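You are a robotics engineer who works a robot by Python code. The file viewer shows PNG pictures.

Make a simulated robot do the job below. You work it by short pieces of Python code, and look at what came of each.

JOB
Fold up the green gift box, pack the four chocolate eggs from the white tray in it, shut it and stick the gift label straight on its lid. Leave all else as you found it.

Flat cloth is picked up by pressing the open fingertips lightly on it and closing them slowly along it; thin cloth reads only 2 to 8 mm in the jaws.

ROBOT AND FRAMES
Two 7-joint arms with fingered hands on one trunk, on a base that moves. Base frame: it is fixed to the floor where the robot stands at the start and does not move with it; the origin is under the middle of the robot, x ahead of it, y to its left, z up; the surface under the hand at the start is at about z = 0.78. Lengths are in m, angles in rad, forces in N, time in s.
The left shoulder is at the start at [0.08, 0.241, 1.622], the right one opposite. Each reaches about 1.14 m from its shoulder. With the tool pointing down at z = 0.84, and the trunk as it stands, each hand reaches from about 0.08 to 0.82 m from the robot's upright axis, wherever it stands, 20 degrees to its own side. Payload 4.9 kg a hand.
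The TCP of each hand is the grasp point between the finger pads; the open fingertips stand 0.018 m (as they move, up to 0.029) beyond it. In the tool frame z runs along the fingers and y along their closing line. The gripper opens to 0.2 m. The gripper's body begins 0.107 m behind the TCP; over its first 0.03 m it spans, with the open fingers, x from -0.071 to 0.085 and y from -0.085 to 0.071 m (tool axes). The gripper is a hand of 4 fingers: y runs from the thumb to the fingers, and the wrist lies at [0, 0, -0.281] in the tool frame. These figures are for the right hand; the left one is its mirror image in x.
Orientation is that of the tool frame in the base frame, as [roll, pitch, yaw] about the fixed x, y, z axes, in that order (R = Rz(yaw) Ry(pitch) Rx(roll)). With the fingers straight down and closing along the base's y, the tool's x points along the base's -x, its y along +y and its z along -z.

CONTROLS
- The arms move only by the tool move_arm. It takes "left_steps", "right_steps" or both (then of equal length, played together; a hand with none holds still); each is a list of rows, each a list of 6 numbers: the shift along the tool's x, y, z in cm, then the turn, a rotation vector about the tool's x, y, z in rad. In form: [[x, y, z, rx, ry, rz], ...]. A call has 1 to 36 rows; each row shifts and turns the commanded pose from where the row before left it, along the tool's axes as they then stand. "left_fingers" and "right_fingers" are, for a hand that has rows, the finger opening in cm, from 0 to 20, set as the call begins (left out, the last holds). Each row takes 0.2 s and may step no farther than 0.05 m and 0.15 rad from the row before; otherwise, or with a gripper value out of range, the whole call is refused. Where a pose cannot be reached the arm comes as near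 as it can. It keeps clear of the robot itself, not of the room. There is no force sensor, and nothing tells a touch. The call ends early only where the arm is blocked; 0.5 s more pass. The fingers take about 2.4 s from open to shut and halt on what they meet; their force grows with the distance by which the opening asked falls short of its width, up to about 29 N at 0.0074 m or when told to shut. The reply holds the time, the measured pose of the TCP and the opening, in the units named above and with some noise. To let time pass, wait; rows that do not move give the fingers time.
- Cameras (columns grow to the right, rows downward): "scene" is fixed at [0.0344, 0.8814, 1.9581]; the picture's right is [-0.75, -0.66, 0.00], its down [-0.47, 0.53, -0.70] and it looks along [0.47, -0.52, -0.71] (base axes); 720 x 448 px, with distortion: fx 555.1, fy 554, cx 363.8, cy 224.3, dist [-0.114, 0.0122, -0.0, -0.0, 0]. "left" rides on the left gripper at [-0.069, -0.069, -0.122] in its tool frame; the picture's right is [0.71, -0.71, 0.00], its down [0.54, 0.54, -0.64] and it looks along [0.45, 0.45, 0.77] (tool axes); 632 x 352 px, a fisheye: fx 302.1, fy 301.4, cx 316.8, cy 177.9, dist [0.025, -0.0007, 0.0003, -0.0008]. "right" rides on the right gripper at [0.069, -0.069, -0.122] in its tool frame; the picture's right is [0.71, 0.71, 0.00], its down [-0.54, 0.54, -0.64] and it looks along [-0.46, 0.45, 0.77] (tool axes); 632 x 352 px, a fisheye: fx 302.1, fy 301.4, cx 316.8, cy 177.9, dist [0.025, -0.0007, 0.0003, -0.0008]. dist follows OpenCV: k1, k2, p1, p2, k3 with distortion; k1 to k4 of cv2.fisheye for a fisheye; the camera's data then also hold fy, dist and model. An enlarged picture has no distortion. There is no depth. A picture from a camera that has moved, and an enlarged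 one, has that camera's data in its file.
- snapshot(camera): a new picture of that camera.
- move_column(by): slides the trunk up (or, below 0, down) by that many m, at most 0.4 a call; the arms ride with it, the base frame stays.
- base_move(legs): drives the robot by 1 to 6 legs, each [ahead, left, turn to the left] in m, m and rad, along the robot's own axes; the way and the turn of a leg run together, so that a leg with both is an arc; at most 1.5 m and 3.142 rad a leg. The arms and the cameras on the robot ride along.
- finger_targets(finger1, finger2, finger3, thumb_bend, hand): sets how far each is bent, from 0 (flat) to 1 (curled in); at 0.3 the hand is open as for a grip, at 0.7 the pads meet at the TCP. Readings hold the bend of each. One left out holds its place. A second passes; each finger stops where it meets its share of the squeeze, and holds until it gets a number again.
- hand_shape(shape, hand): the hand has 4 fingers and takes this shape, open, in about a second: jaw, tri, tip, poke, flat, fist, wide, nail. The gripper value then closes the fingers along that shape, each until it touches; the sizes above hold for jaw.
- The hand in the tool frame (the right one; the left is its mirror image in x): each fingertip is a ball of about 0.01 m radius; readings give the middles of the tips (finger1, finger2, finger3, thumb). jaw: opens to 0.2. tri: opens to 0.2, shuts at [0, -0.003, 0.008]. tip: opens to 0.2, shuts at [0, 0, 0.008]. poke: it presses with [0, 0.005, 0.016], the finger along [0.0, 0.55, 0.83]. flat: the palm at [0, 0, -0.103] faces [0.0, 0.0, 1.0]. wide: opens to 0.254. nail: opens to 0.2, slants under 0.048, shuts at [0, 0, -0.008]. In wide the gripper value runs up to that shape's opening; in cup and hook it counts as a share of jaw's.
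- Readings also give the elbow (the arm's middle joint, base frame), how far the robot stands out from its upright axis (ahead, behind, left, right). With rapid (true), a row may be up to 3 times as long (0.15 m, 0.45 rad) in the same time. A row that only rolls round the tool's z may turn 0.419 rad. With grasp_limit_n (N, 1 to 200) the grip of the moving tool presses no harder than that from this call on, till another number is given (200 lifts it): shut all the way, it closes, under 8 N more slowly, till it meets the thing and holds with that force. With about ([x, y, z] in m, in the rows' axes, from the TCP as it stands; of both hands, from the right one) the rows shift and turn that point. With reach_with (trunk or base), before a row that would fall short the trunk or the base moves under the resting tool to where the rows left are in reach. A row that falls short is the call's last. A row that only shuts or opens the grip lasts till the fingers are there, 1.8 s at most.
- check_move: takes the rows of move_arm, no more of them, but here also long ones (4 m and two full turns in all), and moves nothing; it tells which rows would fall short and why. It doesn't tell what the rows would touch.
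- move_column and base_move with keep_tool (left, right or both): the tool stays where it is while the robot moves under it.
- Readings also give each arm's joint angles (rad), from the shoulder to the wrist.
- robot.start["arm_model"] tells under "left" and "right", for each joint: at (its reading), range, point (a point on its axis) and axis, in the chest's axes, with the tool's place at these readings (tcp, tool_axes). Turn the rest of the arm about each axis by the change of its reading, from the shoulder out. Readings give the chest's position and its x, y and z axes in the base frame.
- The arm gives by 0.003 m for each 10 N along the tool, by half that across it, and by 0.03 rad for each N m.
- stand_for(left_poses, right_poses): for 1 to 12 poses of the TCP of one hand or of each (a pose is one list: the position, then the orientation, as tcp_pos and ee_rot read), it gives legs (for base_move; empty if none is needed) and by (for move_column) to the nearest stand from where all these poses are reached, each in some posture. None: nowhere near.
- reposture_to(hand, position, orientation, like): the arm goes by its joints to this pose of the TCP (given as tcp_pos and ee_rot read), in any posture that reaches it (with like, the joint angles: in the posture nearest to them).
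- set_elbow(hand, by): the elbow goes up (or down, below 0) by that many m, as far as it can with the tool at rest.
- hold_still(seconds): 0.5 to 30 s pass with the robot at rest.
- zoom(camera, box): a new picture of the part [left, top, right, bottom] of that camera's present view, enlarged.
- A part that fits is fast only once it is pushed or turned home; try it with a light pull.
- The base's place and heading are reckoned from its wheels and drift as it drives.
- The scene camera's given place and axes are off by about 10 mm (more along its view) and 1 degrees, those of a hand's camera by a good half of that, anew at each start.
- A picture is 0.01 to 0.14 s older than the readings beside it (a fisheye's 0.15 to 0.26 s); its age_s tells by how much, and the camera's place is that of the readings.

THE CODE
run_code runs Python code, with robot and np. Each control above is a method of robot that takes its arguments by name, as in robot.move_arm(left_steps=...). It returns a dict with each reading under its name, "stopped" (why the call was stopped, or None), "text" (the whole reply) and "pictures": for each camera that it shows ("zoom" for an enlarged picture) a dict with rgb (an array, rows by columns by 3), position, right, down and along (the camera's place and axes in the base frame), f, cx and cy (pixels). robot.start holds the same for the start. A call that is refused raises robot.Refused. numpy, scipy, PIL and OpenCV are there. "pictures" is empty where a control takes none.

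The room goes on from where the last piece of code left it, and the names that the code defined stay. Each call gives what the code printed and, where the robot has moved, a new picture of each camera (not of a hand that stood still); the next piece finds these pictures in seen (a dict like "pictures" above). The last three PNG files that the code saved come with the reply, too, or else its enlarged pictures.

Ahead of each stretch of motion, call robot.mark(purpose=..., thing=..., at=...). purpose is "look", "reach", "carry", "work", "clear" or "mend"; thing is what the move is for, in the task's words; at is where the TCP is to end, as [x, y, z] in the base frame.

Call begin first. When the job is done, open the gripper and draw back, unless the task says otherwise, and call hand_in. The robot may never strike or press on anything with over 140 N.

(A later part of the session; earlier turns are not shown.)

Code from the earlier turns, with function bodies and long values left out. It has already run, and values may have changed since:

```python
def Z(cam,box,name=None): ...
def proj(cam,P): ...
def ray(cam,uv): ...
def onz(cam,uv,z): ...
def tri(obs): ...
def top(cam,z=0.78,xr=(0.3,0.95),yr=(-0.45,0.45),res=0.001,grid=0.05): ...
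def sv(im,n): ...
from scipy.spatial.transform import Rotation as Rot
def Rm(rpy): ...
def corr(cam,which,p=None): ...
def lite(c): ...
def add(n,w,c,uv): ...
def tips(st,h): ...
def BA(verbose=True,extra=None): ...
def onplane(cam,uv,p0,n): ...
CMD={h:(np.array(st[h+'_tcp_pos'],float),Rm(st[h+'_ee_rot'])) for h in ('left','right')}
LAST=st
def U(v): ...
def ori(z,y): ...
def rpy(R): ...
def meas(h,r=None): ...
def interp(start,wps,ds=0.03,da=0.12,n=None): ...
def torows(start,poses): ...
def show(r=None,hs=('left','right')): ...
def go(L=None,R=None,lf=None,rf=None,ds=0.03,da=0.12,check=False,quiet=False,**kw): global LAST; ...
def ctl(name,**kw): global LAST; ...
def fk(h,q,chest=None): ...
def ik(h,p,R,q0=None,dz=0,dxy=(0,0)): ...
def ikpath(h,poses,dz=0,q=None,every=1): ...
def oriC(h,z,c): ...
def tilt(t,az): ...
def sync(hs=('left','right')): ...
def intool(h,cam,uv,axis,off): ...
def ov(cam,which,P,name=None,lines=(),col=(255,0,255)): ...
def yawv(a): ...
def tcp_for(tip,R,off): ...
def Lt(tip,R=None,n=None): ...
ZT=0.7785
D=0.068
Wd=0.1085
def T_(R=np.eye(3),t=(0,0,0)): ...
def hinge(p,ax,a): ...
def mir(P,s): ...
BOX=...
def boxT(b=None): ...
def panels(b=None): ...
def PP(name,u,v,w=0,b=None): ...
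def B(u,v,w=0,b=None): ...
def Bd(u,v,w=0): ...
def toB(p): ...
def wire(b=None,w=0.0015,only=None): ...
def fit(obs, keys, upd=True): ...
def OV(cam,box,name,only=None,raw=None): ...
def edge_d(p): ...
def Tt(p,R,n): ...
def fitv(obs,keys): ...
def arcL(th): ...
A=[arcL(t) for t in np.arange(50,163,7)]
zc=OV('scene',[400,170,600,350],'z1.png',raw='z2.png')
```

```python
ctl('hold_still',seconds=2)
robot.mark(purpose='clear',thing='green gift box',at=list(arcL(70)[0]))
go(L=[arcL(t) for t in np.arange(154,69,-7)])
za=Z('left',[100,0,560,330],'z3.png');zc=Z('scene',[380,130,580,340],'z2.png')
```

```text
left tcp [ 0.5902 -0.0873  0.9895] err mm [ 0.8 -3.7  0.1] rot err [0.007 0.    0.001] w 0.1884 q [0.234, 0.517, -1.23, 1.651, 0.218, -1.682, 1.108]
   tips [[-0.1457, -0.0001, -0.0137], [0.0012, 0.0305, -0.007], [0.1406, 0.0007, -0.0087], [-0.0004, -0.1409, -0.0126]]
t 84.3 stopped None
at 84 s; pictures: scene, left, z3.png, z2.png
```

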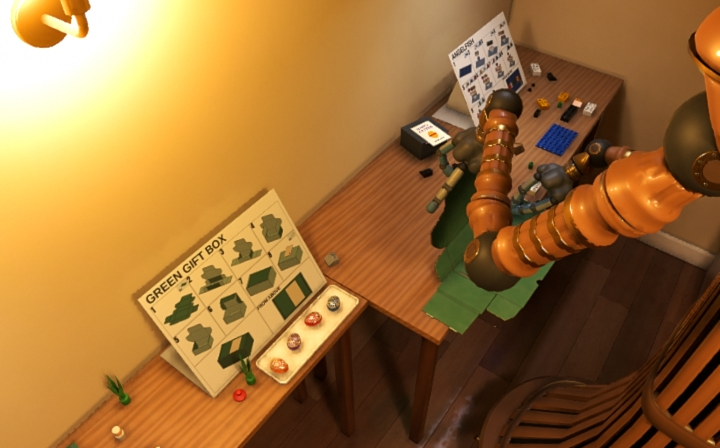

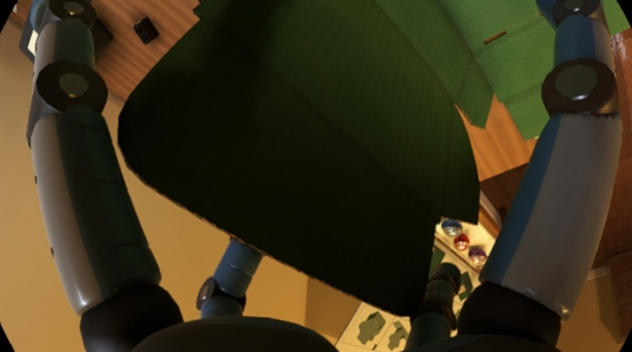

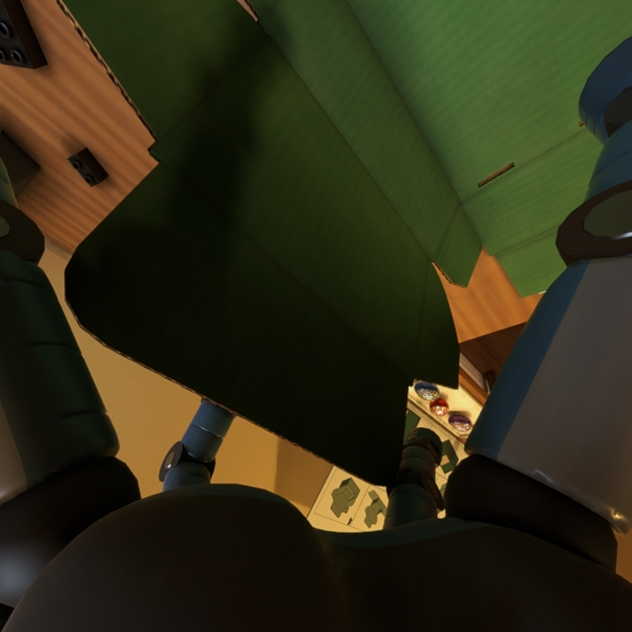

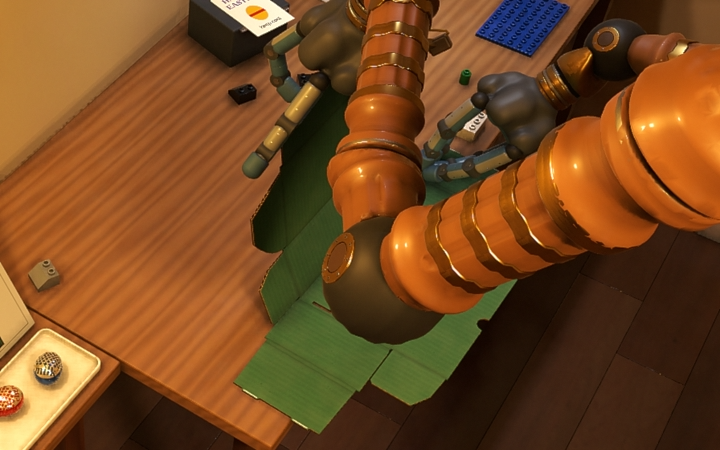

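```python
BOX.update(back=65,lid=15)
o70=[('left',za,(158,162),'tuck',(.275,-.093)),('left',za,(409,386),'tuck',(.275,.093)),('left',za,(432,261),'lid',(.1465,.0975)),('left',za,(459,388),'wL',(.243,.167)),('left',za,(466,286),'eBL',(.126,.167)),('left',za,(496,174),'base',(.035,.1019)),('left',za,(257,22),'lid',(.1465,-.0975)),
('scene',zc,(234,381),'bL',(.06,.269)),('scene',zc,(319,433),'bL',(-.06,.269)),('scene',zc,(252,221),'wL',(.243,.167)),('scene',zc,(254,246),'wL',(.2,.167)),('scene',zc,(260,291),'eBL',(.126,.167)),('scene',zc,(284,251),'lid',(.1465,.0975))]
fit(o70,['x','y','yaw','back','lid'])
ov(za,'left',[],'z1.png',wire()); ov(zc,'scene',[],'z2.png',wire());
print(np.linalg.inv(panels()['tuck'][0])@np.r_[tips(LAST,'left')[1],1])
```

```text
{'x': 0.4498, 'y': -0.0968, 'yaw': 4.2543, 'back': 66.4297, 'lid': 13.1631} res mm [-2.4 -4.5 -1.9 -2.7 -3.9 -5.5 -2.4  1.5  1.2  0.3 -3.   1.4  7.5  6.2 -0.4  2.3 -0.3  1.8  0.3  0.9  1.2  3.   2.8  2.2  5.2 -5.3]
[ 0.30961088  0.00031432 -0.03985715  1.        ]
at 84 s; pictures: z1.png, z2.png
```

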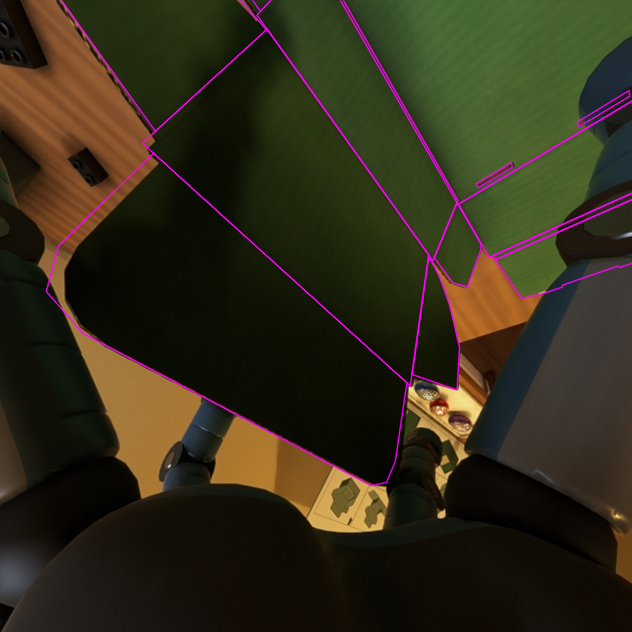

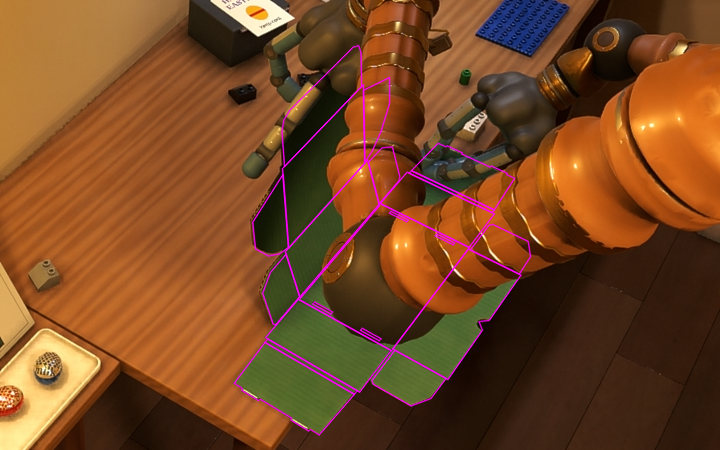

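```python
BOX.update(back=65,lid=14.5)
DIRS={'right':[(1,0),(0,1),(-1,0),(0,-1)],'left':[(-1,0),(0,1),(1,0),(0,-1)]}
def fchain(r):
    k=[0.01,0.06,0.11,0.145]
    return [(0.055,-0.108),(np.interp(r,k,[.05,.074,.0925,.105]),np.interp(r,k,[-.047,-.048,-.052,-.062])),(np.interp(r,k,[.022,.066,.105,.131]),np.interp(r,k,[-.011,-.012,-.012,-.028])),(r,np.interp(r,k,[.009,.008,.008,-.012]))]
def spheres(h,p,R,rs=0.01):
    rs=[rs]*4 if np.isscalar(rs) else rs; S=[];N=[]
    for j,((dx,dy),r) in enumerate(zip(DIRS[h],rs)):
        ch=fchain(r)
        for k in range(3):
            for t in np.linspace(0,1,(6,4,3)[k]):
                a=ch[k][0]*(1-t)+ch[k+1][0]*t; z=ch[k][1]*(1-t)+ch[k+1][1]*t
                S.append((dx*a,dy*a,z,0.011 if (k==2 and t>0) else 0.013)); N.append('f%d.%d'%(j+1,k))
        S.append((dx*.045,dy*.045,-.127,.025)); N.append('lobe')
    for z,r in [(-.148,.045),(-.19,.033),(-.22,.035),(-.25,.045),(-.281,.05)]: S.append((0,0,z,r)); N.append('body')
    sx=1 if h=='right' else -1
    S.append((sx*.073,-.073,-.128,.022)); N.append('cam')
    S=np.array(S); return p+S[:,:3]@R.T,S[:,3],N
def pdist(C,T,P):
    Q=(C-T[:3,3])@T[:3,:3]; P=np.array(P); A=P; Bq=np.roll(P,-1,0); d=Bq-A
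    t=np.clip(((Q[:,None,:2]-A)*d).sum(-1)/(d*d).sum(-1),0,1); e=np.linalg.norm(Q[:,None,:2]-A-t[...,None]*d,axis=-1).min(1)
    y=Q[:,1:2]; cross=((A[:,1]>y)!=(Bq[:,1]>y))&(Q[:,0:1]<A[:,0]+(y-A[:,1])*d[:,0]/np.where(d[:,1]==0,1e-9,d[:,1]))
    e=np.where(cross.sum(1)%2==1,0,e); return np.hypot(e,Q[:,2])-0.0015
def clear(h,p,R,rs=0.01,b=None,lim=0.012,skip=()):
    C,r,N=spheres(h,np.array(p),R,rs); out={}
    for n,(T,P) in panels(b).items():
        if n.startswith('slot') or n in skip: continue
        dd=pdist(C,T,P)-r; k=dd.argmin()
        if dd[k]<lim: out[n]=(round(dd[k]*1000),N[k])
    ed=(C[:,0]-(0.4272-0.1*C[:,1]))*0.995; le=(0.215+0.1*(C[:,0]-0.405)+0.012)-C[:,1]
    dd=np.sqrt(np.minimum(ed,0)**2+np.maximum(C[:,2]-ZT,0)**2+np.where(C[:,0]<0.6,np.minimum(le,0),0)**2)-r; k=dd.argmin()
    if dd[k]<lim: out['table']=(round(dd[k]*1000),N[k])
    return out
def hh(pl,pr,rl=0.01,rr=0.01):
    a,ra,na=spheres('left',np.array(pl[0]),pl[1],rl); c_,rc,nc=spheres('right',np.array(pr[0]),pr[1],rr)
    dd=np.linalg.norm(a[:,None]-c_[None],axis=-1)-ra[:,None]-rc[None]; i,j=np.unravel_index(dd.argmin(),dd.shape); return round(dd[i,j]*1000),na[i],nc[j]
def bx(**k): q=dict(BOX); q.update(k); return q
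def tB(t,az): return tilt(t,az+BOX['yaw'])
def push_angle(h,p,R,key,names,lo,hi,rs=0.01,b=None):
    C,r,N=spheres(h,np.array(p),R,rs); b=dict(b or BOX); last=None
    for a in np.arange(hi,lo,-1.):
        b[key]=a; pn=panels(b)
        for n in names:
            dd=pdist(C,*pn[n])-r
            if dd.min()<0: 
                k=dd.argmin(); return a,n,N[k]
    return None
RRv=oriC('right',tB(18,90),Bd(-1,0))
pR=(B(0.03,-0.05,0.024),RRv)
for f in (0,90,120,140): print(f,clear('right',*pR,b=bx(front=f)))
RLf=oriC('left',tB(55,-25),Bd(0.42,0.9))
FW=[(-0.158,-0.052),(-0.135,-0.052),(-0.135,-0.03),(-0.133,-0.01),(-0.125,0.012),(-0.112,0.034),(-0.094,0.05),(-0.074,0.058),(-0.056,0.06),(-0.042,0.057),(-0.032,0.052)]
for u,w in FW:
    p=B(u,0.05,w); a=push_angle('left',p,RLf,'front',['front','eFL','eFR'],-40,170)
    print((u,w),a,clear('left',p,RLf,skip=('front','eFL','eFR')),hh((p,RLf),pR))
print(ik('left',B(-0.135,0.05,-0.052),RLf,q0=[0.2,-0.3,-0.3,1.6,0,-0.6,-1],dxy=(-0.12,0)))
print(ik('right',*pR,dxy=(-0.12,0)))
```

```text
0 {'base': (-1, 'f3.2'), 'back': (12, 'f3.0'), 'table': (2, 'f3.2')}
90 {'base': (-1, 'f3.2'), 'back': (12, 'f3.0'), 'table': (2, 'f3.2')}
120 {'base': (-1, 'f3.2'), 'front': (10, 'f4.0'), 'back': (12, 'f3.0'), 'eFR': (11, 'f4.0'), 'table': (2, 'f3.2')}
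140 {'base': (-1, 'f3.2'), 'front': (-5, 'f4.0'), 'back': (12, 'f3.0'), 'eFR': (-1, 'f4.0'), 'table': (2, 'f3.2')}
(-0.158, -0.052) (np.float64(-4.0), 'front', 'f4.1') {} (179, 'f3.1', 'f1.0')
(-0.135, -0.052) (np.float64(18.0), 'front', 'f4.0') {} (160, 'f3.1', 'f1.0')
(-0.135, -0.03) (np.float64(31.0), 'front', 'f4.0') {} (150, 'f3.1', 'f1.0')
(-0.133, -0.01) (np.float64(43.0), 'front', 'f4.0') {} (140, 'f3.1', 'f1.0')
(-0.125, 0.012) (np.float64(54.0), 'front', 'f4.1') {} (124, 'f3.2', 'f1.0')
(-0.112, 0.034) (np.float64(68.0), 'front', 'f4.1') {} (105, 'f3.2', 'f1.0')
(-0.094, 0.05) (np.float64(89.0), 'front', 'f4.2') {} (87, 'f3.2', 'f1.0')
(-0.074, 0.058) (np.float64(109.0), 'front', 'f4.2') {} (71, 'f3.2', 'f1.0')
(-0.056, 0.06) (np.float64(124.0), 'front', 'f1.2') {} (60, 'f3.2', 'f1.0')
(-0.042, 0.057) (np.float64(138.0), 'front', 'f1.2') {} (54, 'f3.1', 'f1.0')
(-0.032, 0.052) (np.float64(149.0), 'front', 'f1.2') {} (49, 'f3.1', 'f1.0')
(array([-0.27156162, -0.2676208 , -0.40829405,  1.25887637, -1.40911727, -0.31349353, -0.86502472]), np.float64(1.3854500003803448e-05), np.float64(0.0002145246871628185), array([-0.14546897,  0.24847111,  1.13944608]))
(array([-0.66436845,  0.33788207,  0.93684049,  1.21614472,  0.02875127, -1.52006643, -1.09361525]), np.float64(4.108924803387014e-06), np.float64(7.733064815754742e-05), array([ 0.09300135, -0.16012318,  1.16749048]))
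at 84 s; pictures: none, as the robot has not moved
```

```python
RRv=oriC('right',tB(9,90),Bd(-1,0)); pR=(B(0.035,-0.05,0.0235),RRv)
print(clear('right',*pR,b=bx(front=140)))
robot.mark(purpose='clear',thing='green gift box',at=list(CMD['left'][0]+[0,0,0.09]))
go(L=[(CMD['left'][0]+[0.005,0,0.09],None,3)],R=[(CMD['right'][0]+[0,0,0.045],None,3)],quiet=True)
r=ctl('base_move',legs=[[-0.12,0,0]]); print(r['stopped'],r['robot x, y, heading']); sync()
ctl('hand_shape',shape='jaw',hand='left')
robot.mark(purpose='reach',thing='green gift box',at=list(B(-0.14,0.05,-0.07)))
Lp=[(B(-0.17,0.06,0.16),oriC('left',tB(40,-15),Bd(-0.5,0.4)),9),(B(-0.19,0.06,0.02),RLf,8)]
Rp=[(B(0.0,-0.09,0.07),RRv,13),(B(0.035,-0.05,0.04),RRv,4)]
go(L=Lp,R=Rp,check=True)
for P in interp(CMD['right'],Rp): 
    c_=clear('right',*P)
    if c_: print('R',c_)
for P in interp(CMD['left'],Lp): 
    c_=clear('left',*P,rs=0.11)
    if c_: print('L',c_)
```

```text
{'base': (0, 'f3.2'), 'front': (2, 'f4.1'), 'back': (10, 'f3.0'), 'eFR': (9, 'f4.0'), 'table': (3, 'f3.2')}
None [-0.1429, -0.0003, -0.0]
17 rows; every row is in reach
left fingertips at the last pose, as now bent (base frame): [[0.249, 0.036, 0.729], [0.196, -0.109, 0.73], [0.277, -0.143, 0.858], [0.333, 0.004, 0.858]]
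right fingertips at the last pose, as now bent (base frame): [[0.483, -0.137, 0.81], [0.495, -0.135, 0.809], [0.494, -0.148, 0.808], [0.481, -0.15, 0.809]]
at 88 s; pictures: scene, right, left
```

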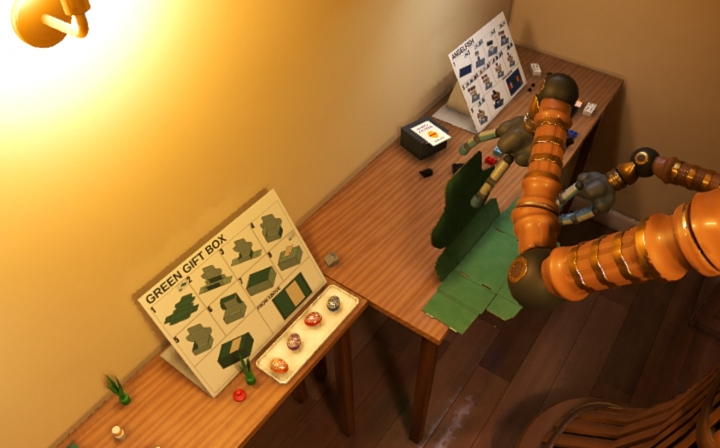

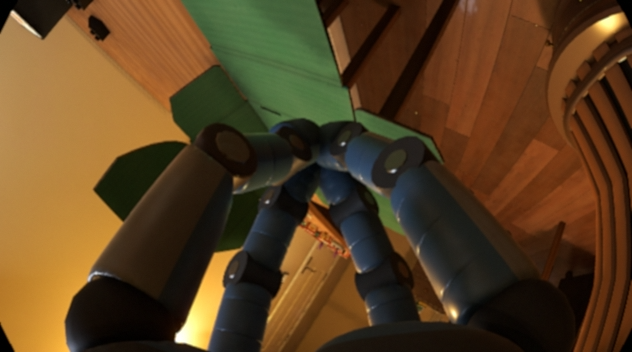

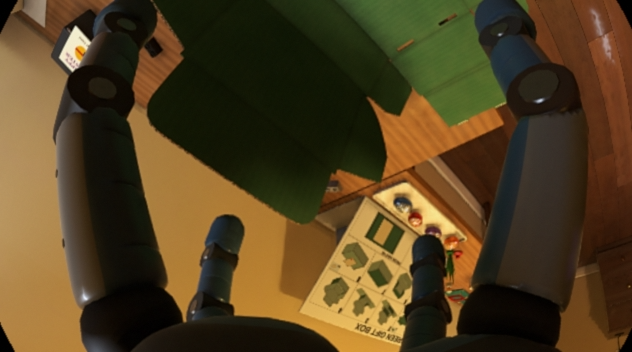

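```python
def refine(P):
    hs=list(P); n=len(P[hs[0]]); out={h:[] for h in hs}; prev={h:CMD[h] for h in hs}
    for j in range(n):
        k=1
        for h in hs:
            (p0,R0),(p1,R1)=prev[h],P[h][j]
            k=max(k,int(np.ceil(np.linalg.norm(p1-p0)/0.048)),int(np.ceil(np.linalg.norm(Rot.from_matrix(R0.T@R1).as_rotvec())/0.146)))
        for h in hs: out[h]+=interp(prev[h],[(P[h][j][0],P[h][j][1],k)]); prev[h]=P[h][j]
    return out
def go(L=None,R=None,lf=None,rf=None,ds=0.03,da=0.12,check=False,quiet=False,**kw):
    global LAST
    P={}
    if L is not None: P['left']=interp(CMD['left'],L,ds,da)
    if R is not None: P['right']=interp(CMD['right'],R,ds,da)
    n=max(len(v) for v in P.values())
    for h in P: P[h]+= [P[h][-1]]*(n-len(P[h]))
    P=refine(P); n=max(len(v) for v in P.values())
    if check:
        k=int(np.ceil(n/36)); args={h+'_steps':torows(CMD[h],P[h][::-1][::k][::-1]) for h in P}
        print(n,'rows;',robot.check_move(**args)['text']); return
    for s in range(0,n,36):
        args={h+'_steps':torows(CMD[h],P[h][s:s+36]) for h in P}
        if s==0:
            if lf is not None: args['left_fingers']=lf
            if rf is not None: args['right_fingers']=rf
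        r=robot.move_arm(**args,**kw); LAST=r
        for h in P: CMD[h]=P[h][min(n,s+36)-1]
        if r['stopped']:
            print('STOPPED',r['stopped']); print(r['text'][:600]); break
    if not quiet: show(r,tuple(P))
    return r
def rotd(A,B_): return np.linalg.norm(Rot.from_matrix(A.T@B_).as_rotvec())
print(rotd(CMD['left'][1],Lp[0][1]),rotd(Lp[0][1],RLf),rotd(CMD['right'][1],RRv))
Lp=[(B(-0.17,0.06,0.16),oriC('left',tB(40,-15),Bd(-0.5,0.4)),11),(B(-0.19,0.06,0.02),RLf,9)]
Rp=[(B(0.0,-0.09,0.07),RRv,16),(B(0.035,-0.05,0.036),RRv,4)]
go(L=Lp,R=Rp,lf=0)
zc=OV('scene',[400,150,600,350],'z1.png'); zb=OV('right',[100,0,540,200],'z2.png'); za=OV('left',[0,0,632,352],'z3.png')
```

```text
1.5848934854565055 1.202062592096901 1.6670997677835253
left tcp [ 0.2574 -0.0492  0.7964] err mm [ 1.5  1.9 -2.1] rot err [-0.    -0.    -0.002] w 0.0582 q [-0.538, -0.431, -0.281, 1.58, -1.134, -0.466, -1.11]
   tips [[-0.0367, 0.0, 0.008], [0.0005, 0.0371, 0.0076], [0.0391, 0.0005, 0.009], [0.0001, -0.0412, 0.008]]
right tcp [ 0.4872 -0.1436  0.812 ] err mm [-1.2  0.5 -2.5] rot err [-0.004  0.003  0.002] w 0.0 q [-0.607, 0.281, 0.686, 1.283, -0.024, -1.524, -0.92]
   tips [[0.0063, 0.001, 0.0088], [-0.0011, 0.0105, 0.0109], [-0.0084, 0.0, 0.0088], [-0.0001, -0.0105, 0.0081]]
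t 94.7 stopped None
at 96 s; pictures: scene, right, left, z1.png, z2.png, z3.png
```

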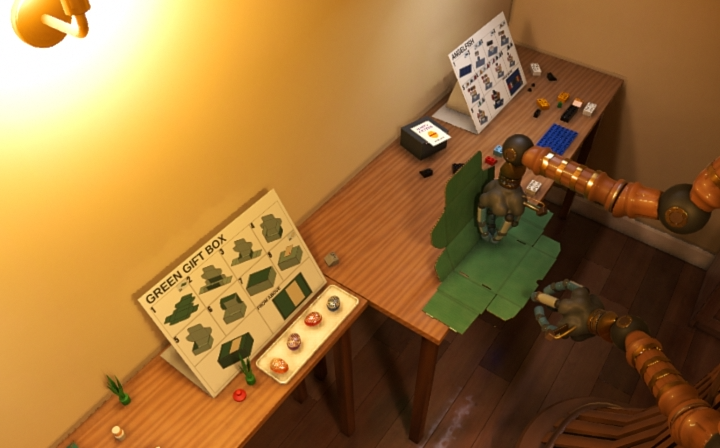

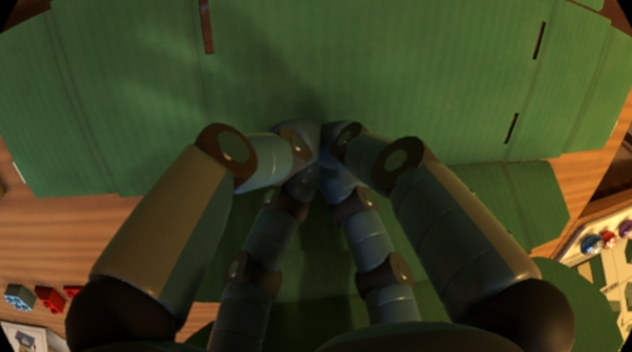

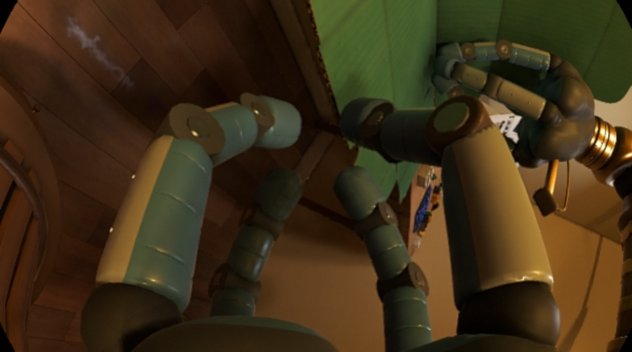

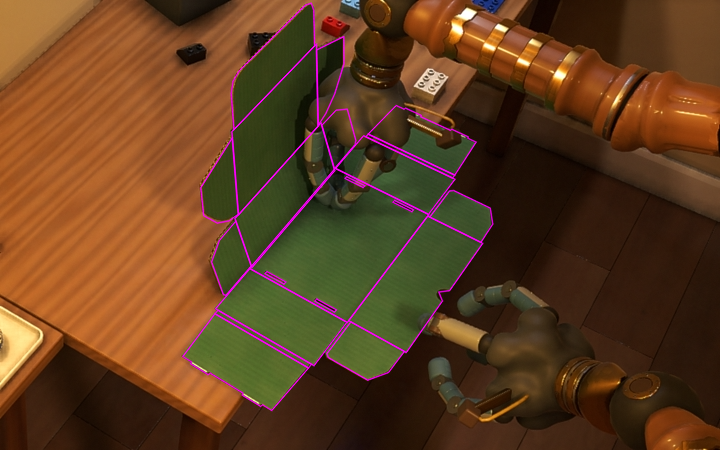

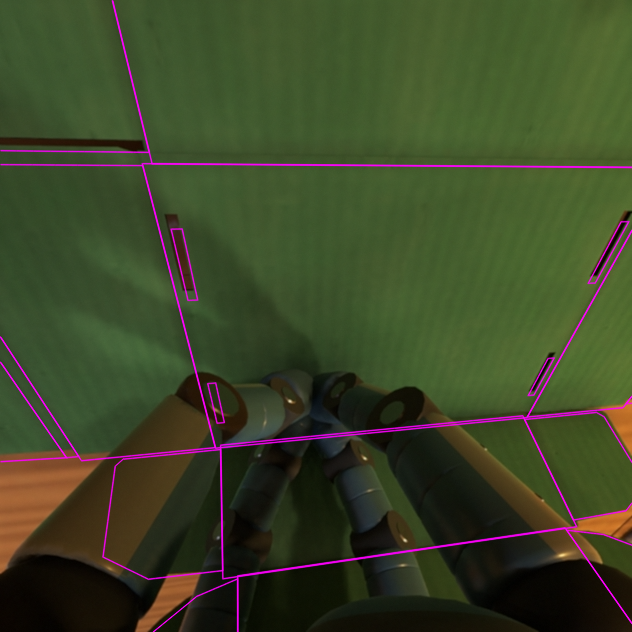

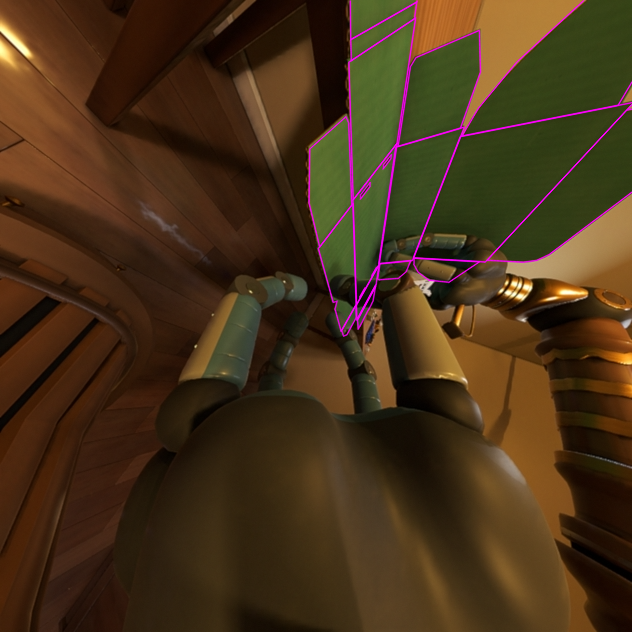

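```python
fit([('right',zb,(181,253),'base',(-.035,-.1019)),('right',zb,(543,373),'base',(.035,.1019)),('right',zb,(610,245),'base',(-.035,.1019)),('left',za,(307,147),'eFL',(-.126,.167)),('left',za,(479,31),'eBL',(.126,.167))],['x','y','yaw'])
robot.mark(purpose='reach',thing='green gift box',at=list(B(-0.14,0.05,-0.075)))
go(L=[(B(-0.18,0.055,-0.06),RLf,4),(B(-0.14,0.05,-0.078),RLf,3)],R=[(B(0.035,-0.05,0.027),RRv,3),(B(0.035,-0.05,0.0175),RRv,4)],lf=0)
Z('scene',[430,230,580,350],'z1.png');
```

```text
{'x': 0.4459, 'y': -0.0966, 'yaw': 3.8458} res mm [ 1.4  0.6 -0.2 -0.2  1.5  1.1 -0.5  0.3 -1.9 -0. ]
left tcp [ 0.3061 -0.0553  0.7005] err mm [3.2 0.8 0. ] rot err [-0.003 -0.004 -0.001] w 0.0001 q [-0.518, -0.216, -0.278, 1.157, -1.543, -0.382, -0.611]
   tips [[-0.0084, 0.0005, 0.0088], [-0.0002, 0.0101, 0.01], [0.0092, 0.0, 0.0098], [0.0003, -0.0108, 0.0088]]
right tcp [ 0.4844 -0.1447  0.8038] err mm [ 0.2 -0.5  7.8] rot err [-0.009 -0.001  0.003] w 0.0 q [-0.606, 0.279, 0.681, 1.262, -0.028, -1.501, -0.916]
   tips [[0.007, 0.0003, 0.0091], [-0.0011, 0.0105, 0.0109], [-0.0082, -0.0003, 0.0091], [-0.0001, -0.0105, 0.0081]]
t 97.5 stopped None
at 98 s; pictures: scene, right, left, z1.png
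```

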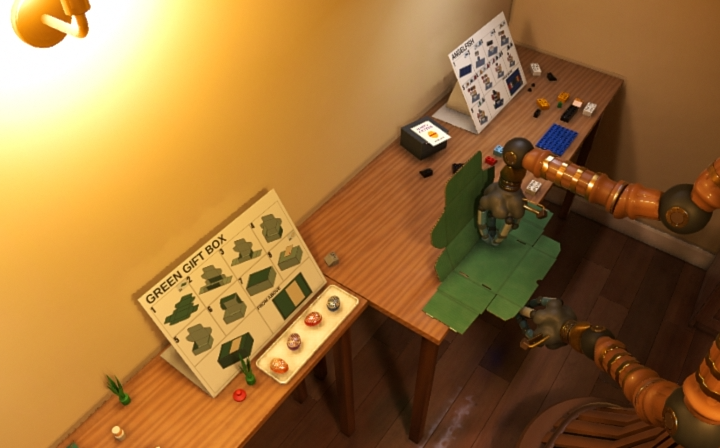

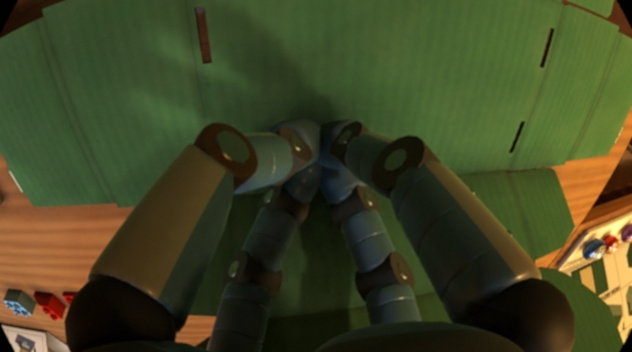

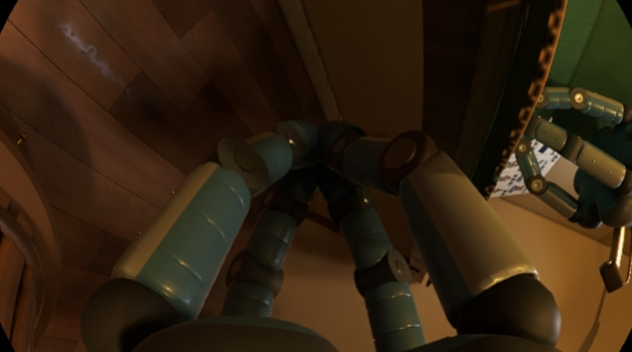

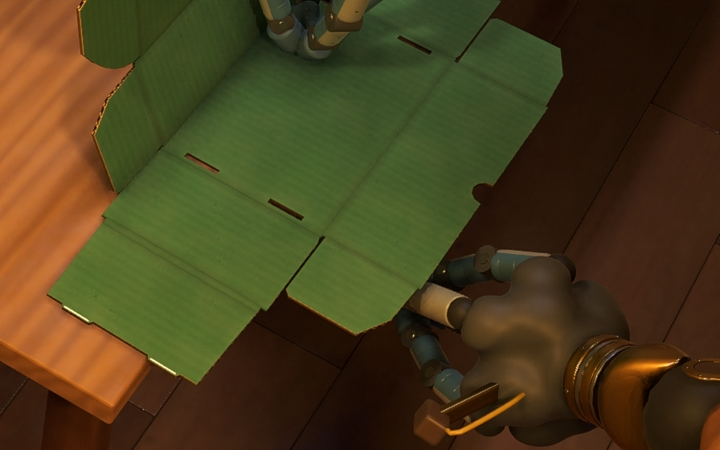

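```python
FW=[(-0.139,-0.06),(-0.137,-0.043),(-0.135,-0.026),(-0.132,-0.008),(-0.124,0.012),(-0.112,0.032),(-0.096,0.047),(-0.078,0.056),(-0.060,0.059),(-0.044,0.057)]
robot.mark(purpose='work',thing='green gift box',at=list(B(-0.044,0.05,0.057)))
go(L=[(B(u,0.05,w),RLf,1) for u,w in FW]); show(hs=('right',))
BOX.update(front=135)
zc=OV('scene',[410,170,570,330],'z1.png',raw='z2.png'); zb=OV('right',[100,0,540,200],'z3.png')
```

```text
left tcp [ 0.3979 -0.0505  0.8373] err mm [-0.8 -0.8  1.8] rot err [-0.001  0.    -0.002] w 0.0001 q [-0.644, -0.25, -0.045, 1.58, -0.628, -0.471, -1.602]
   tips [[-0.0084, 0.0005, 0.0088], [-0.0002, 0.0101, 0.01], [0.0092, 0.0, 0.0098], [-0.0002, -0.0094, 0.0089]]
t 100.0 stopped None
right tcp [ 0.4886 -0.1423  0.8051] err mm [4.4 1.9 9.1] rot err [-0.004 -0.012  0.004] w 0.0 q [-0.606, 0.279, 0.681, 1.264, -0.021, -1.491, -0.92]
   tips [[0.0074, 0.0006, 0.009], [-0.0017, 0.0115, 0.0109], [-0.0082, 0.0013, 0.0094], [-0.0001, -0.0105, 0.0081]]
t 100.0 stopped None
at 100 s; pictures: scene, right, left, z1.png, z2.png, z3.png
```

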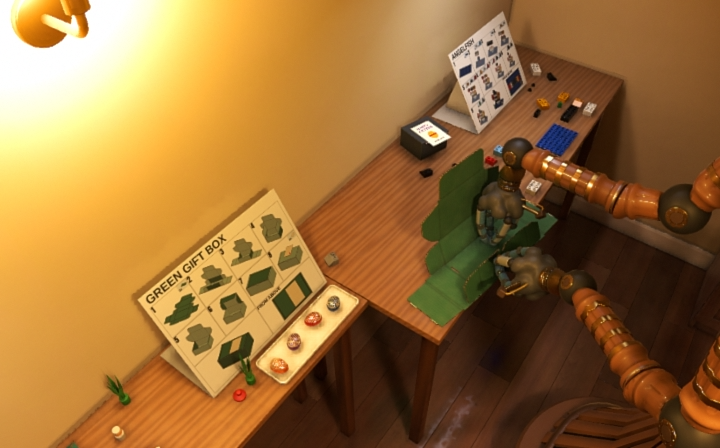

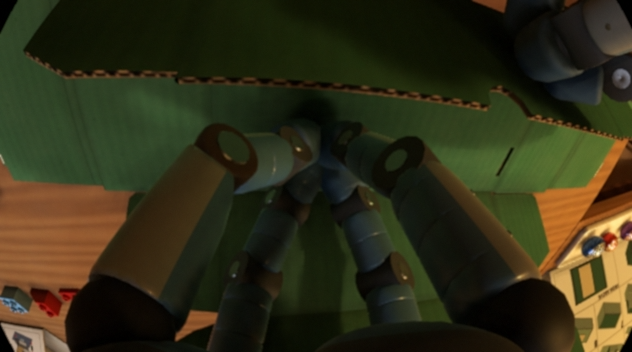

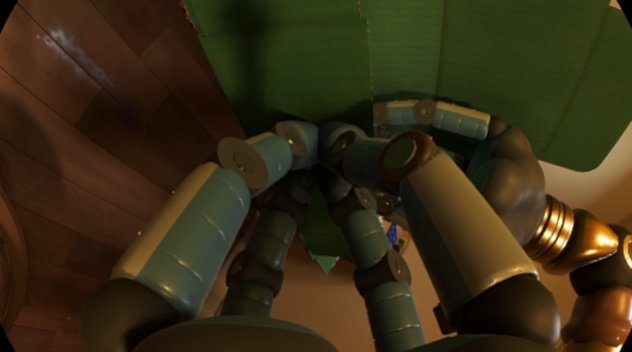

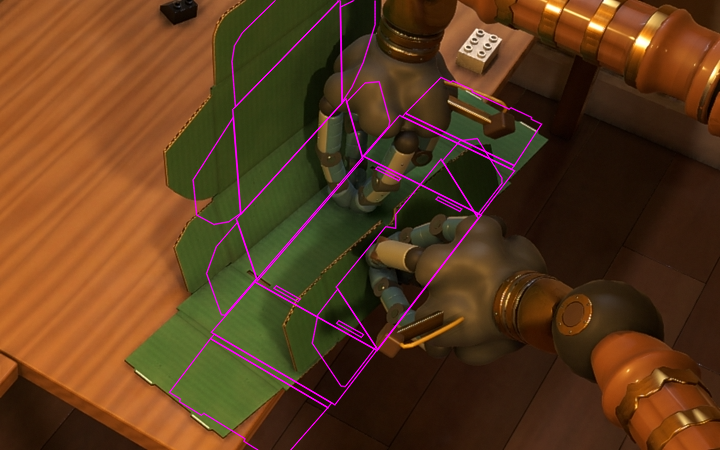

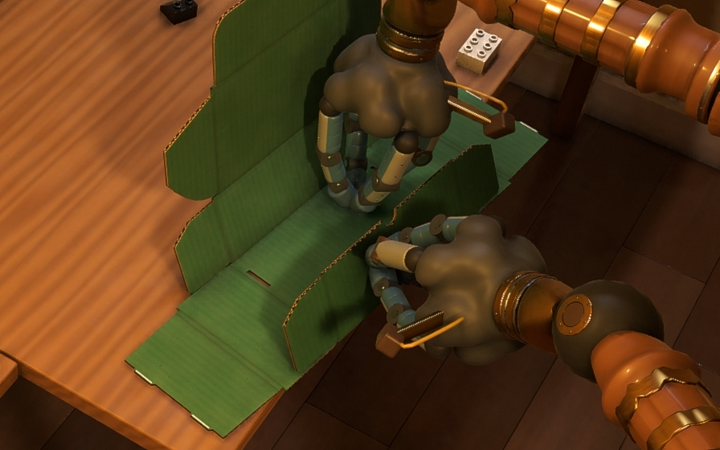

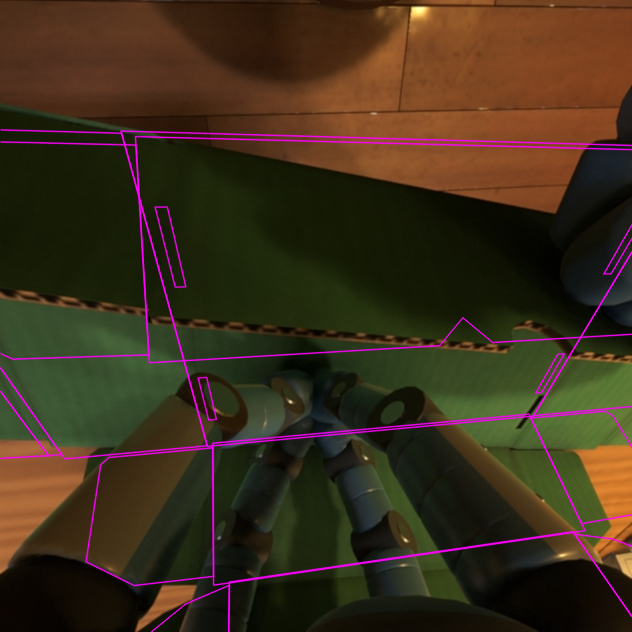

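```python
BOX.update(x=0.47,y=-0.09,yaw=-7,front=115)
fit([('scene',zc,(125,360),'bL',(.06,.269)),('scene',zc,(223,436),'bL',(-.06,.269)),('scene',zc,(259,278),'base',(.035,.1019)),('scene',zc,(547,140),'bR',(-.06,-.269)),('scene',zc,(284,324),'eFL',(-.126,.167,0)),('scene',zc,(175,246),'eBL',(.126,.167,0)),('scene',zc,(166,151),'wL',(.243,.167,0)),('scene',zc,(489,146),'eFR',(-.126,-.167,0)),('right',zb,(523,420),'base',(.035,.1019))],['x','y','yaw','front','back','lid'])
ov(zc,'scene',[],'z1.png',wire()); ov(zb,'right',[],'z2.png',wire());
for q in [(-D,Wd),(-D,-Wd),(-D,.187),(-D,-.187),(-.06,.269),(-.06,-.269),(0,0)]: print(q,np.round(B(*q),3),round(edge_d(B(*q)),4))
print(toB(meas('left')[0]),toB(meas('right')[0]))
```

```text
{'x': 0.4652, 'y': -0.0906, 'yaw': -3.7605, 'front': 117.8097, 'back': 66.2641, 'lid': 14.8032} res mm [-0.7 -1.6 -1.3 -0.5 -0.8 -1.3  1.8 -2.7 -1.   2.5  0.2  1.  -0.8  1.5  0.5 -2.1  0.2 -3. ]
(-0.068, 0.1085) [0.404 0.022 0.778] -0.0204
(-0.068, -0.1085) [ 0.39  -0.194  0.778] -0.0561
(-0.068, 0.187) [0.41  0.1   0.778] -0.0075
(-0.068, -0.187) [ 0.385 -0.273  0.778] -0.069
(-0.06, 0.269) [0.423 0.182 0.778] 0.0139
(-0.06, -0.269) [ 0.388 -0.355  0.778] -0.0746
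(0, 0) [ 0.465 -0.091  0.778] 0.0288
[-0.0698096   0.03560901  0.0588    ] [ 0.02671594 -0.05004466  0.0266    ]
at 100 s; pictures: z1.png, z2.png
```

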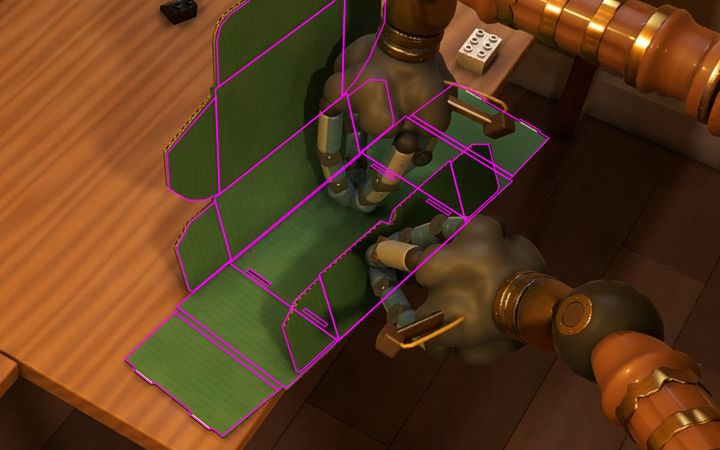

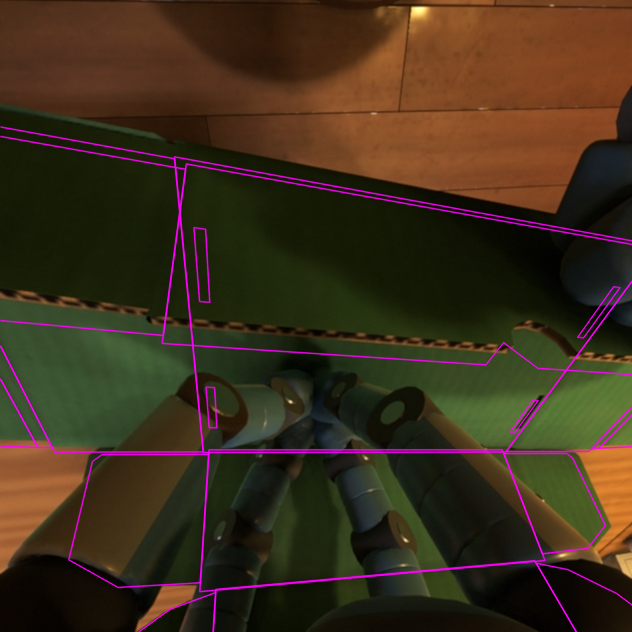

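```python
BOX.update(x=0.463,front=115)
RRv=oriC('right',tB(6,90),Bd(-1,0)); RLf=oriC('left',tB(52,-20),Bd(0.42,0.9))
pR=(B(0.038,-0.05,0.021),RRv); print(clear('right',*pR,b=bx(front=140)))
for u,w in [(-0.056,0.059),(-0.046,0.057),(-0.038,0.054)]: print(push_angle('left',B(u,0.03,w),RLf,'front',['front'],-40,170),hh((B(u,0.03,w),RLf),pR))
robot.mark(purpose='work',thing='green gift box',at=list(B(-0.038,0.03,0.054)))
go(L=[(CMD['left'][0],None,3),(B(-0.056,0.033,0.059),RLf,2),(B(-0.046,0.03,0.057),RLf,1),(B(-0.038,0.03,0.054),RLf,1)],R=[(B(0.03,-0.05,0.0235),None,1),pR+(2,)])
BOX.update(front=140)
zc=OV('scene',[410,170,570,330],'z1.png',raw='z2.png'); zb=OV('right',[100,0,540,200],'z3.png')
```

```text
{'base': (-3, 'f3.2'), 'front': (4, 'f4.0'), 'back': (6, 'f3.0'), 'lid': (11, 'f3.0'), 'eBR': (11, 'f3.0'), 'eFR': (12, 'f4.0'), 'wR': (11, 'f3.0'), 'table': (0, 'f3.2')}
(np.float64(125.0), 'front', 'f4.2') (40, 'f3.0', 'cam')
(np.float64(135.0), 'front', 'f1.2') (34, 'f3.2', 'f1.0')
(np.float64(143.0), 'front', 'f1.2') (30, 'f3.2', 'f1.0')
left tcp [ 0.4258 -0.0596  0.8329] err mm [-1.2 -1.4  0.4] rot err [ 0.001 -0.001  0.   ] w 0.0001 q [-0.731, -0.188, 0.075, 1.548, -0.391, -0.503, -1.901]
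   tips [[-0.008, 0.0003, 0.009], [-0.0002, 0.0101, 0.01], [0.0092, 0.0, 0.0098], [-0.0002, -0.0094, 0.0089]]
right tcp [ 0.4993 -0.1406  0.8042] err mm [1.7 2.4 4.7] rot err [ 0.001 -0.002 -0.002] w 0.0 q [-0.648, 0.311, 0.73, 1.237, -0.099, -1.468, -0.768]
   tips [[0.0074, 0.0006, 0.009], [-0.0012, 0.01, 0.0101], [-0.0082, 0.0004, 0.0094], [-0.0001, -0.0105, 0.0081]]
t 101.7 stopped None
at 102 s; pictures: scene, right, left, z1.png, z2.png, z3.png
```

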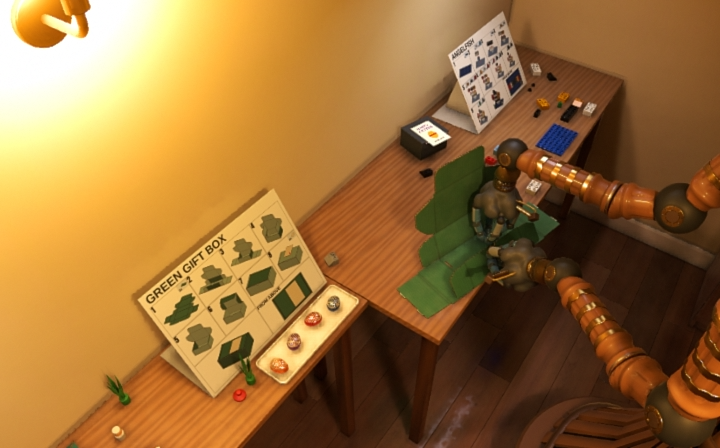

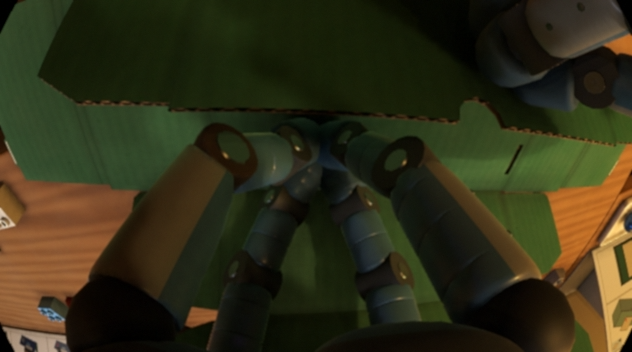

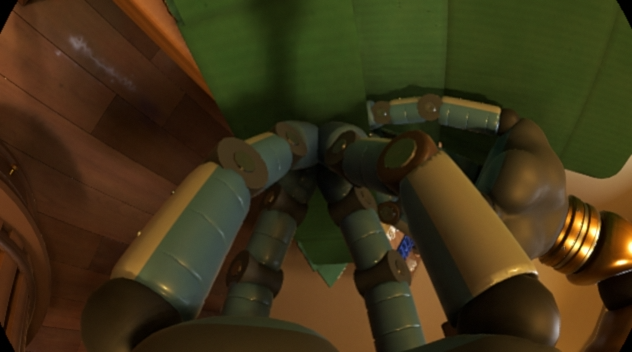

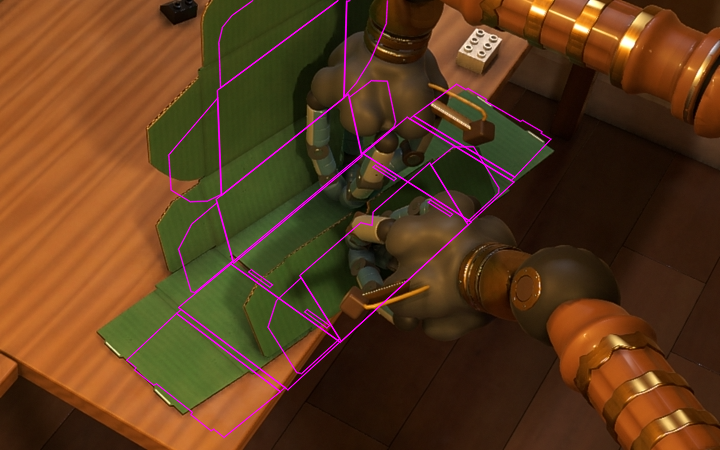

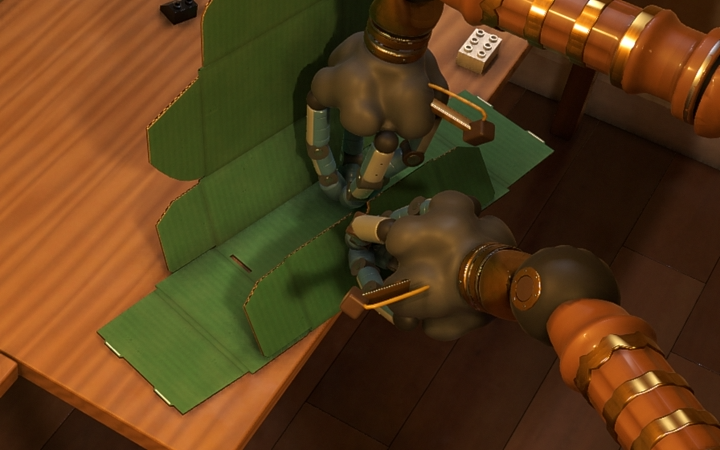

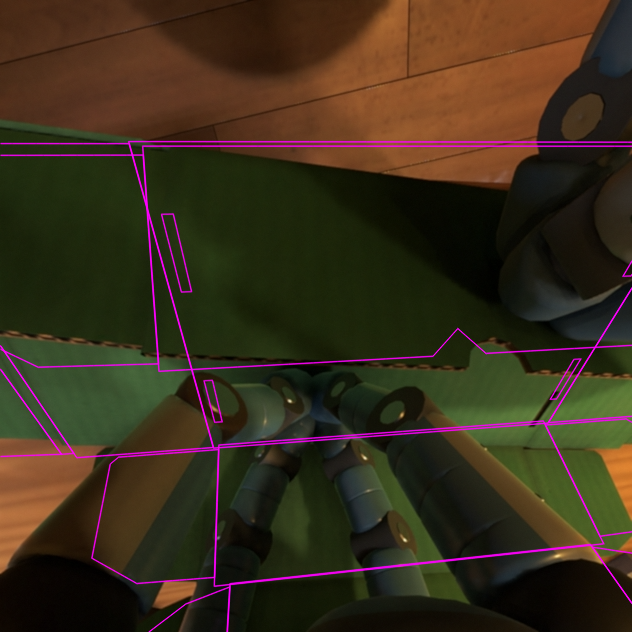

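```python
BOX.update(x=0.48,y=-0.088,yaw=-10,front=125)
o1=[('scene',zc,(97,333),'bL',(.06,.269)),('scene',zc,(182,413),'bL',(-.06,.269)),('scene',zc,(240,263),'base',(.035,.1019)),('scene',zc,(553,150),'bR',(-.06,-.269)),('scene',zc,(467,92),'bR',(.06,-.269)),('scene',zc,(245,305),'eFL',(-.126,.167,0)),('scene',zc,(156,224),'eBL',(.126,.167,0)),('scene',zc,(147,127),'wL',(.243,.167,0)),('scene',zc,(478,147),'eFR',(-.126,-.167,0)),('right',zb,(543,413),'base',(.035,.1019))]
fit(o1,['x','y','yaw','front','back','lid'])
ov(zc,'scene',[],'z1.png',wire()); ov(zb,'right',[],'z2.png',wire());
for q in [(-D,Wd),(-D,-Wd),(-D,.187),(-D,-.187),(-.06,.269),(-.06,-.269),(0,0)]: print(q,np.round(B(*q),3),round(edge_d(B(*q)),4))
print(toB(meas('left')[0]),toB(meas('right')[0]))
print(clear('left',*meas('left')),clear('right',*meas('right')))
```

```text
{'x': 0.4786, 'y': -0.0888, 'yaw': -9.6906, 'front': 130.6146, 'back': 64.7022, 'lid': 15.2742} res mm [-0.3 -2.1 -0.3 -0.   0.7 -0.2  2.1 -0.8 -0.3 -4.1 -1.   4.   0.2  1.7 -1.4  2.2  0.5  2.  -1.2  1.4]
(-0.068, 0.1085) [0.43  0.03  0.778] 0.0056
(-0.068, -0.1085) [ 0.393 -0.184  0.778] -0.052
(-0.068, 0.187) [0.443 0.107 0.778] 0.0264
(-0.068, -0.187) [ 0.38  -0.262  0.778] -0.0729
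(-0.06, 0.269) [0.465 0.187 0.778] 0.0559
(-0.06, -0.269) [ 0.374 -0.344  0.778] -0.087
(0, 0) [ 0.479 -0.089  0.778] 0.0423
[-0.05696268  0.01984494  0.0544    ] [ 0.02912305 -0.04762724  0.0257    ]
{'front': (3, 'f1.2')} {'base': (2, 'f4.2'), 'front': (3, 'f1.1'), 'eFR': (11, 'f4.0'), 'table': (5, 'f4.2')}
at 102 s; pictures: z1.png, z2.png
```

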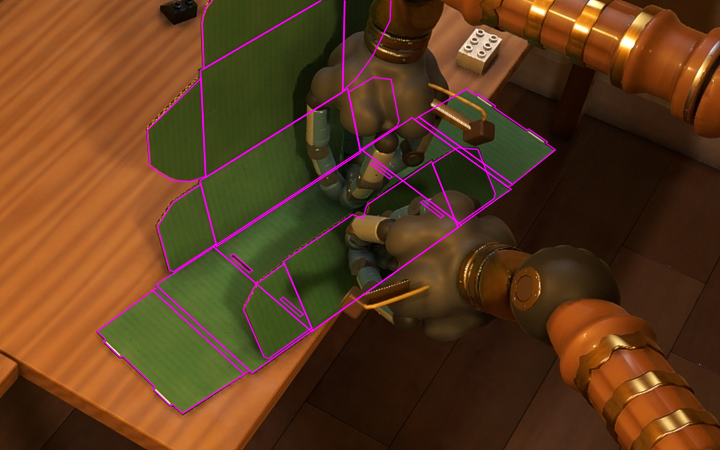

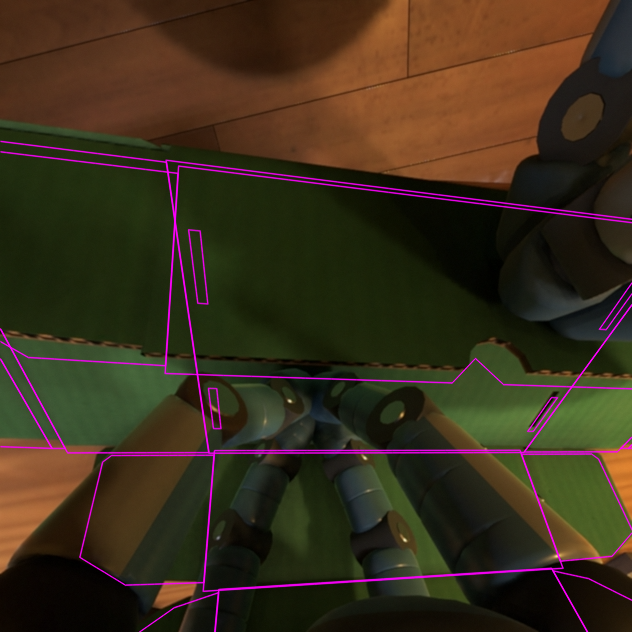

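```python
BOX.update(x=0.477,front=128)
RRv=oriC('right',tB(6,90),Bd(-1,0))
pR=(B(0.042,-0.047,0.020),RRv); print(clear('right',*pR,b=bx(front=145)))
for u,w in [(-0.052,0.047),(-0.046,0.04)]: print(push_angle('left',B(u,0.02,w),RLf,'front',['front'],-40,178),hh((B(u,0.02,w),RLf),pR))
robot.mark(purpose='work',thing='green gift box',at=list(B(-0.046,0.02,0.04)))
go(L=[(CMD['left'][0],None,3),(B(-0.052,0.02,0.047),RLf,2),(B(-0.046,0.02,0.04),RLf,2)],R=[(B(0.034,-0.047,0.0235),RRv,1),pR+(2,)])
BOX.update(front=147)
zc=OV('scene',[410,170,570,330],'z1.png',raw='z2.png'); zb=OV('right',[100,0,540,200],'z3.png')
```

```text
{'base': (-4, 'f3.2'), 'front': (6, 'f4.1'), 'back': (3, 'f3.0'), 'lid': (9, 'f3.0'), 'eBR': (11, 'f3.0'), 'wR': (10, 'f3.0'), 'table': (-1, 'f3.2')}
(np.float64(138.0), 'front', 'f1.2') (32, 'f3.0', 'cam')
(np.float64(152.0), 'front', 'f1.2') (34, 'f3.0', 'cam')
left tcp [ 0.4346 -0.063   0.821 ] err mm [-0.4 -1.7  2.5] rot err [ 0.001 -0.004 -0.002] w 0.0001 q [-0.726, -0.159, 0.079, 1.489, -0.403, -0.468, -1.892]
   tips [[-0.008, 0.0003, 0.009], [-0.0002, 0.0101, 0.01], [0.0092, 0.0, 0.0098], [-0.0006, -0.0101, 0.0089]]
right tcp [ 0.5103 -0.1418  0.8038] err mm [-0.2  0.3  5.3] rot err [-0.008  0.    -0.001] w 0.0 q [-0.637, 0.34, 0.738, 1.201, -0.131, -1.447, -0.675]
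   tips [[0.0062, -0.0003, 0.0093], [-0.0012, 0.01, 0.0101], [-0.0082, 0.0004, 0.0094], [-0.0005, -0.0104, 0.0087]]
t 103.4 stopped None
at 103 s; pictures: scene, right, left, z1.png, z2.png, z3.png
```

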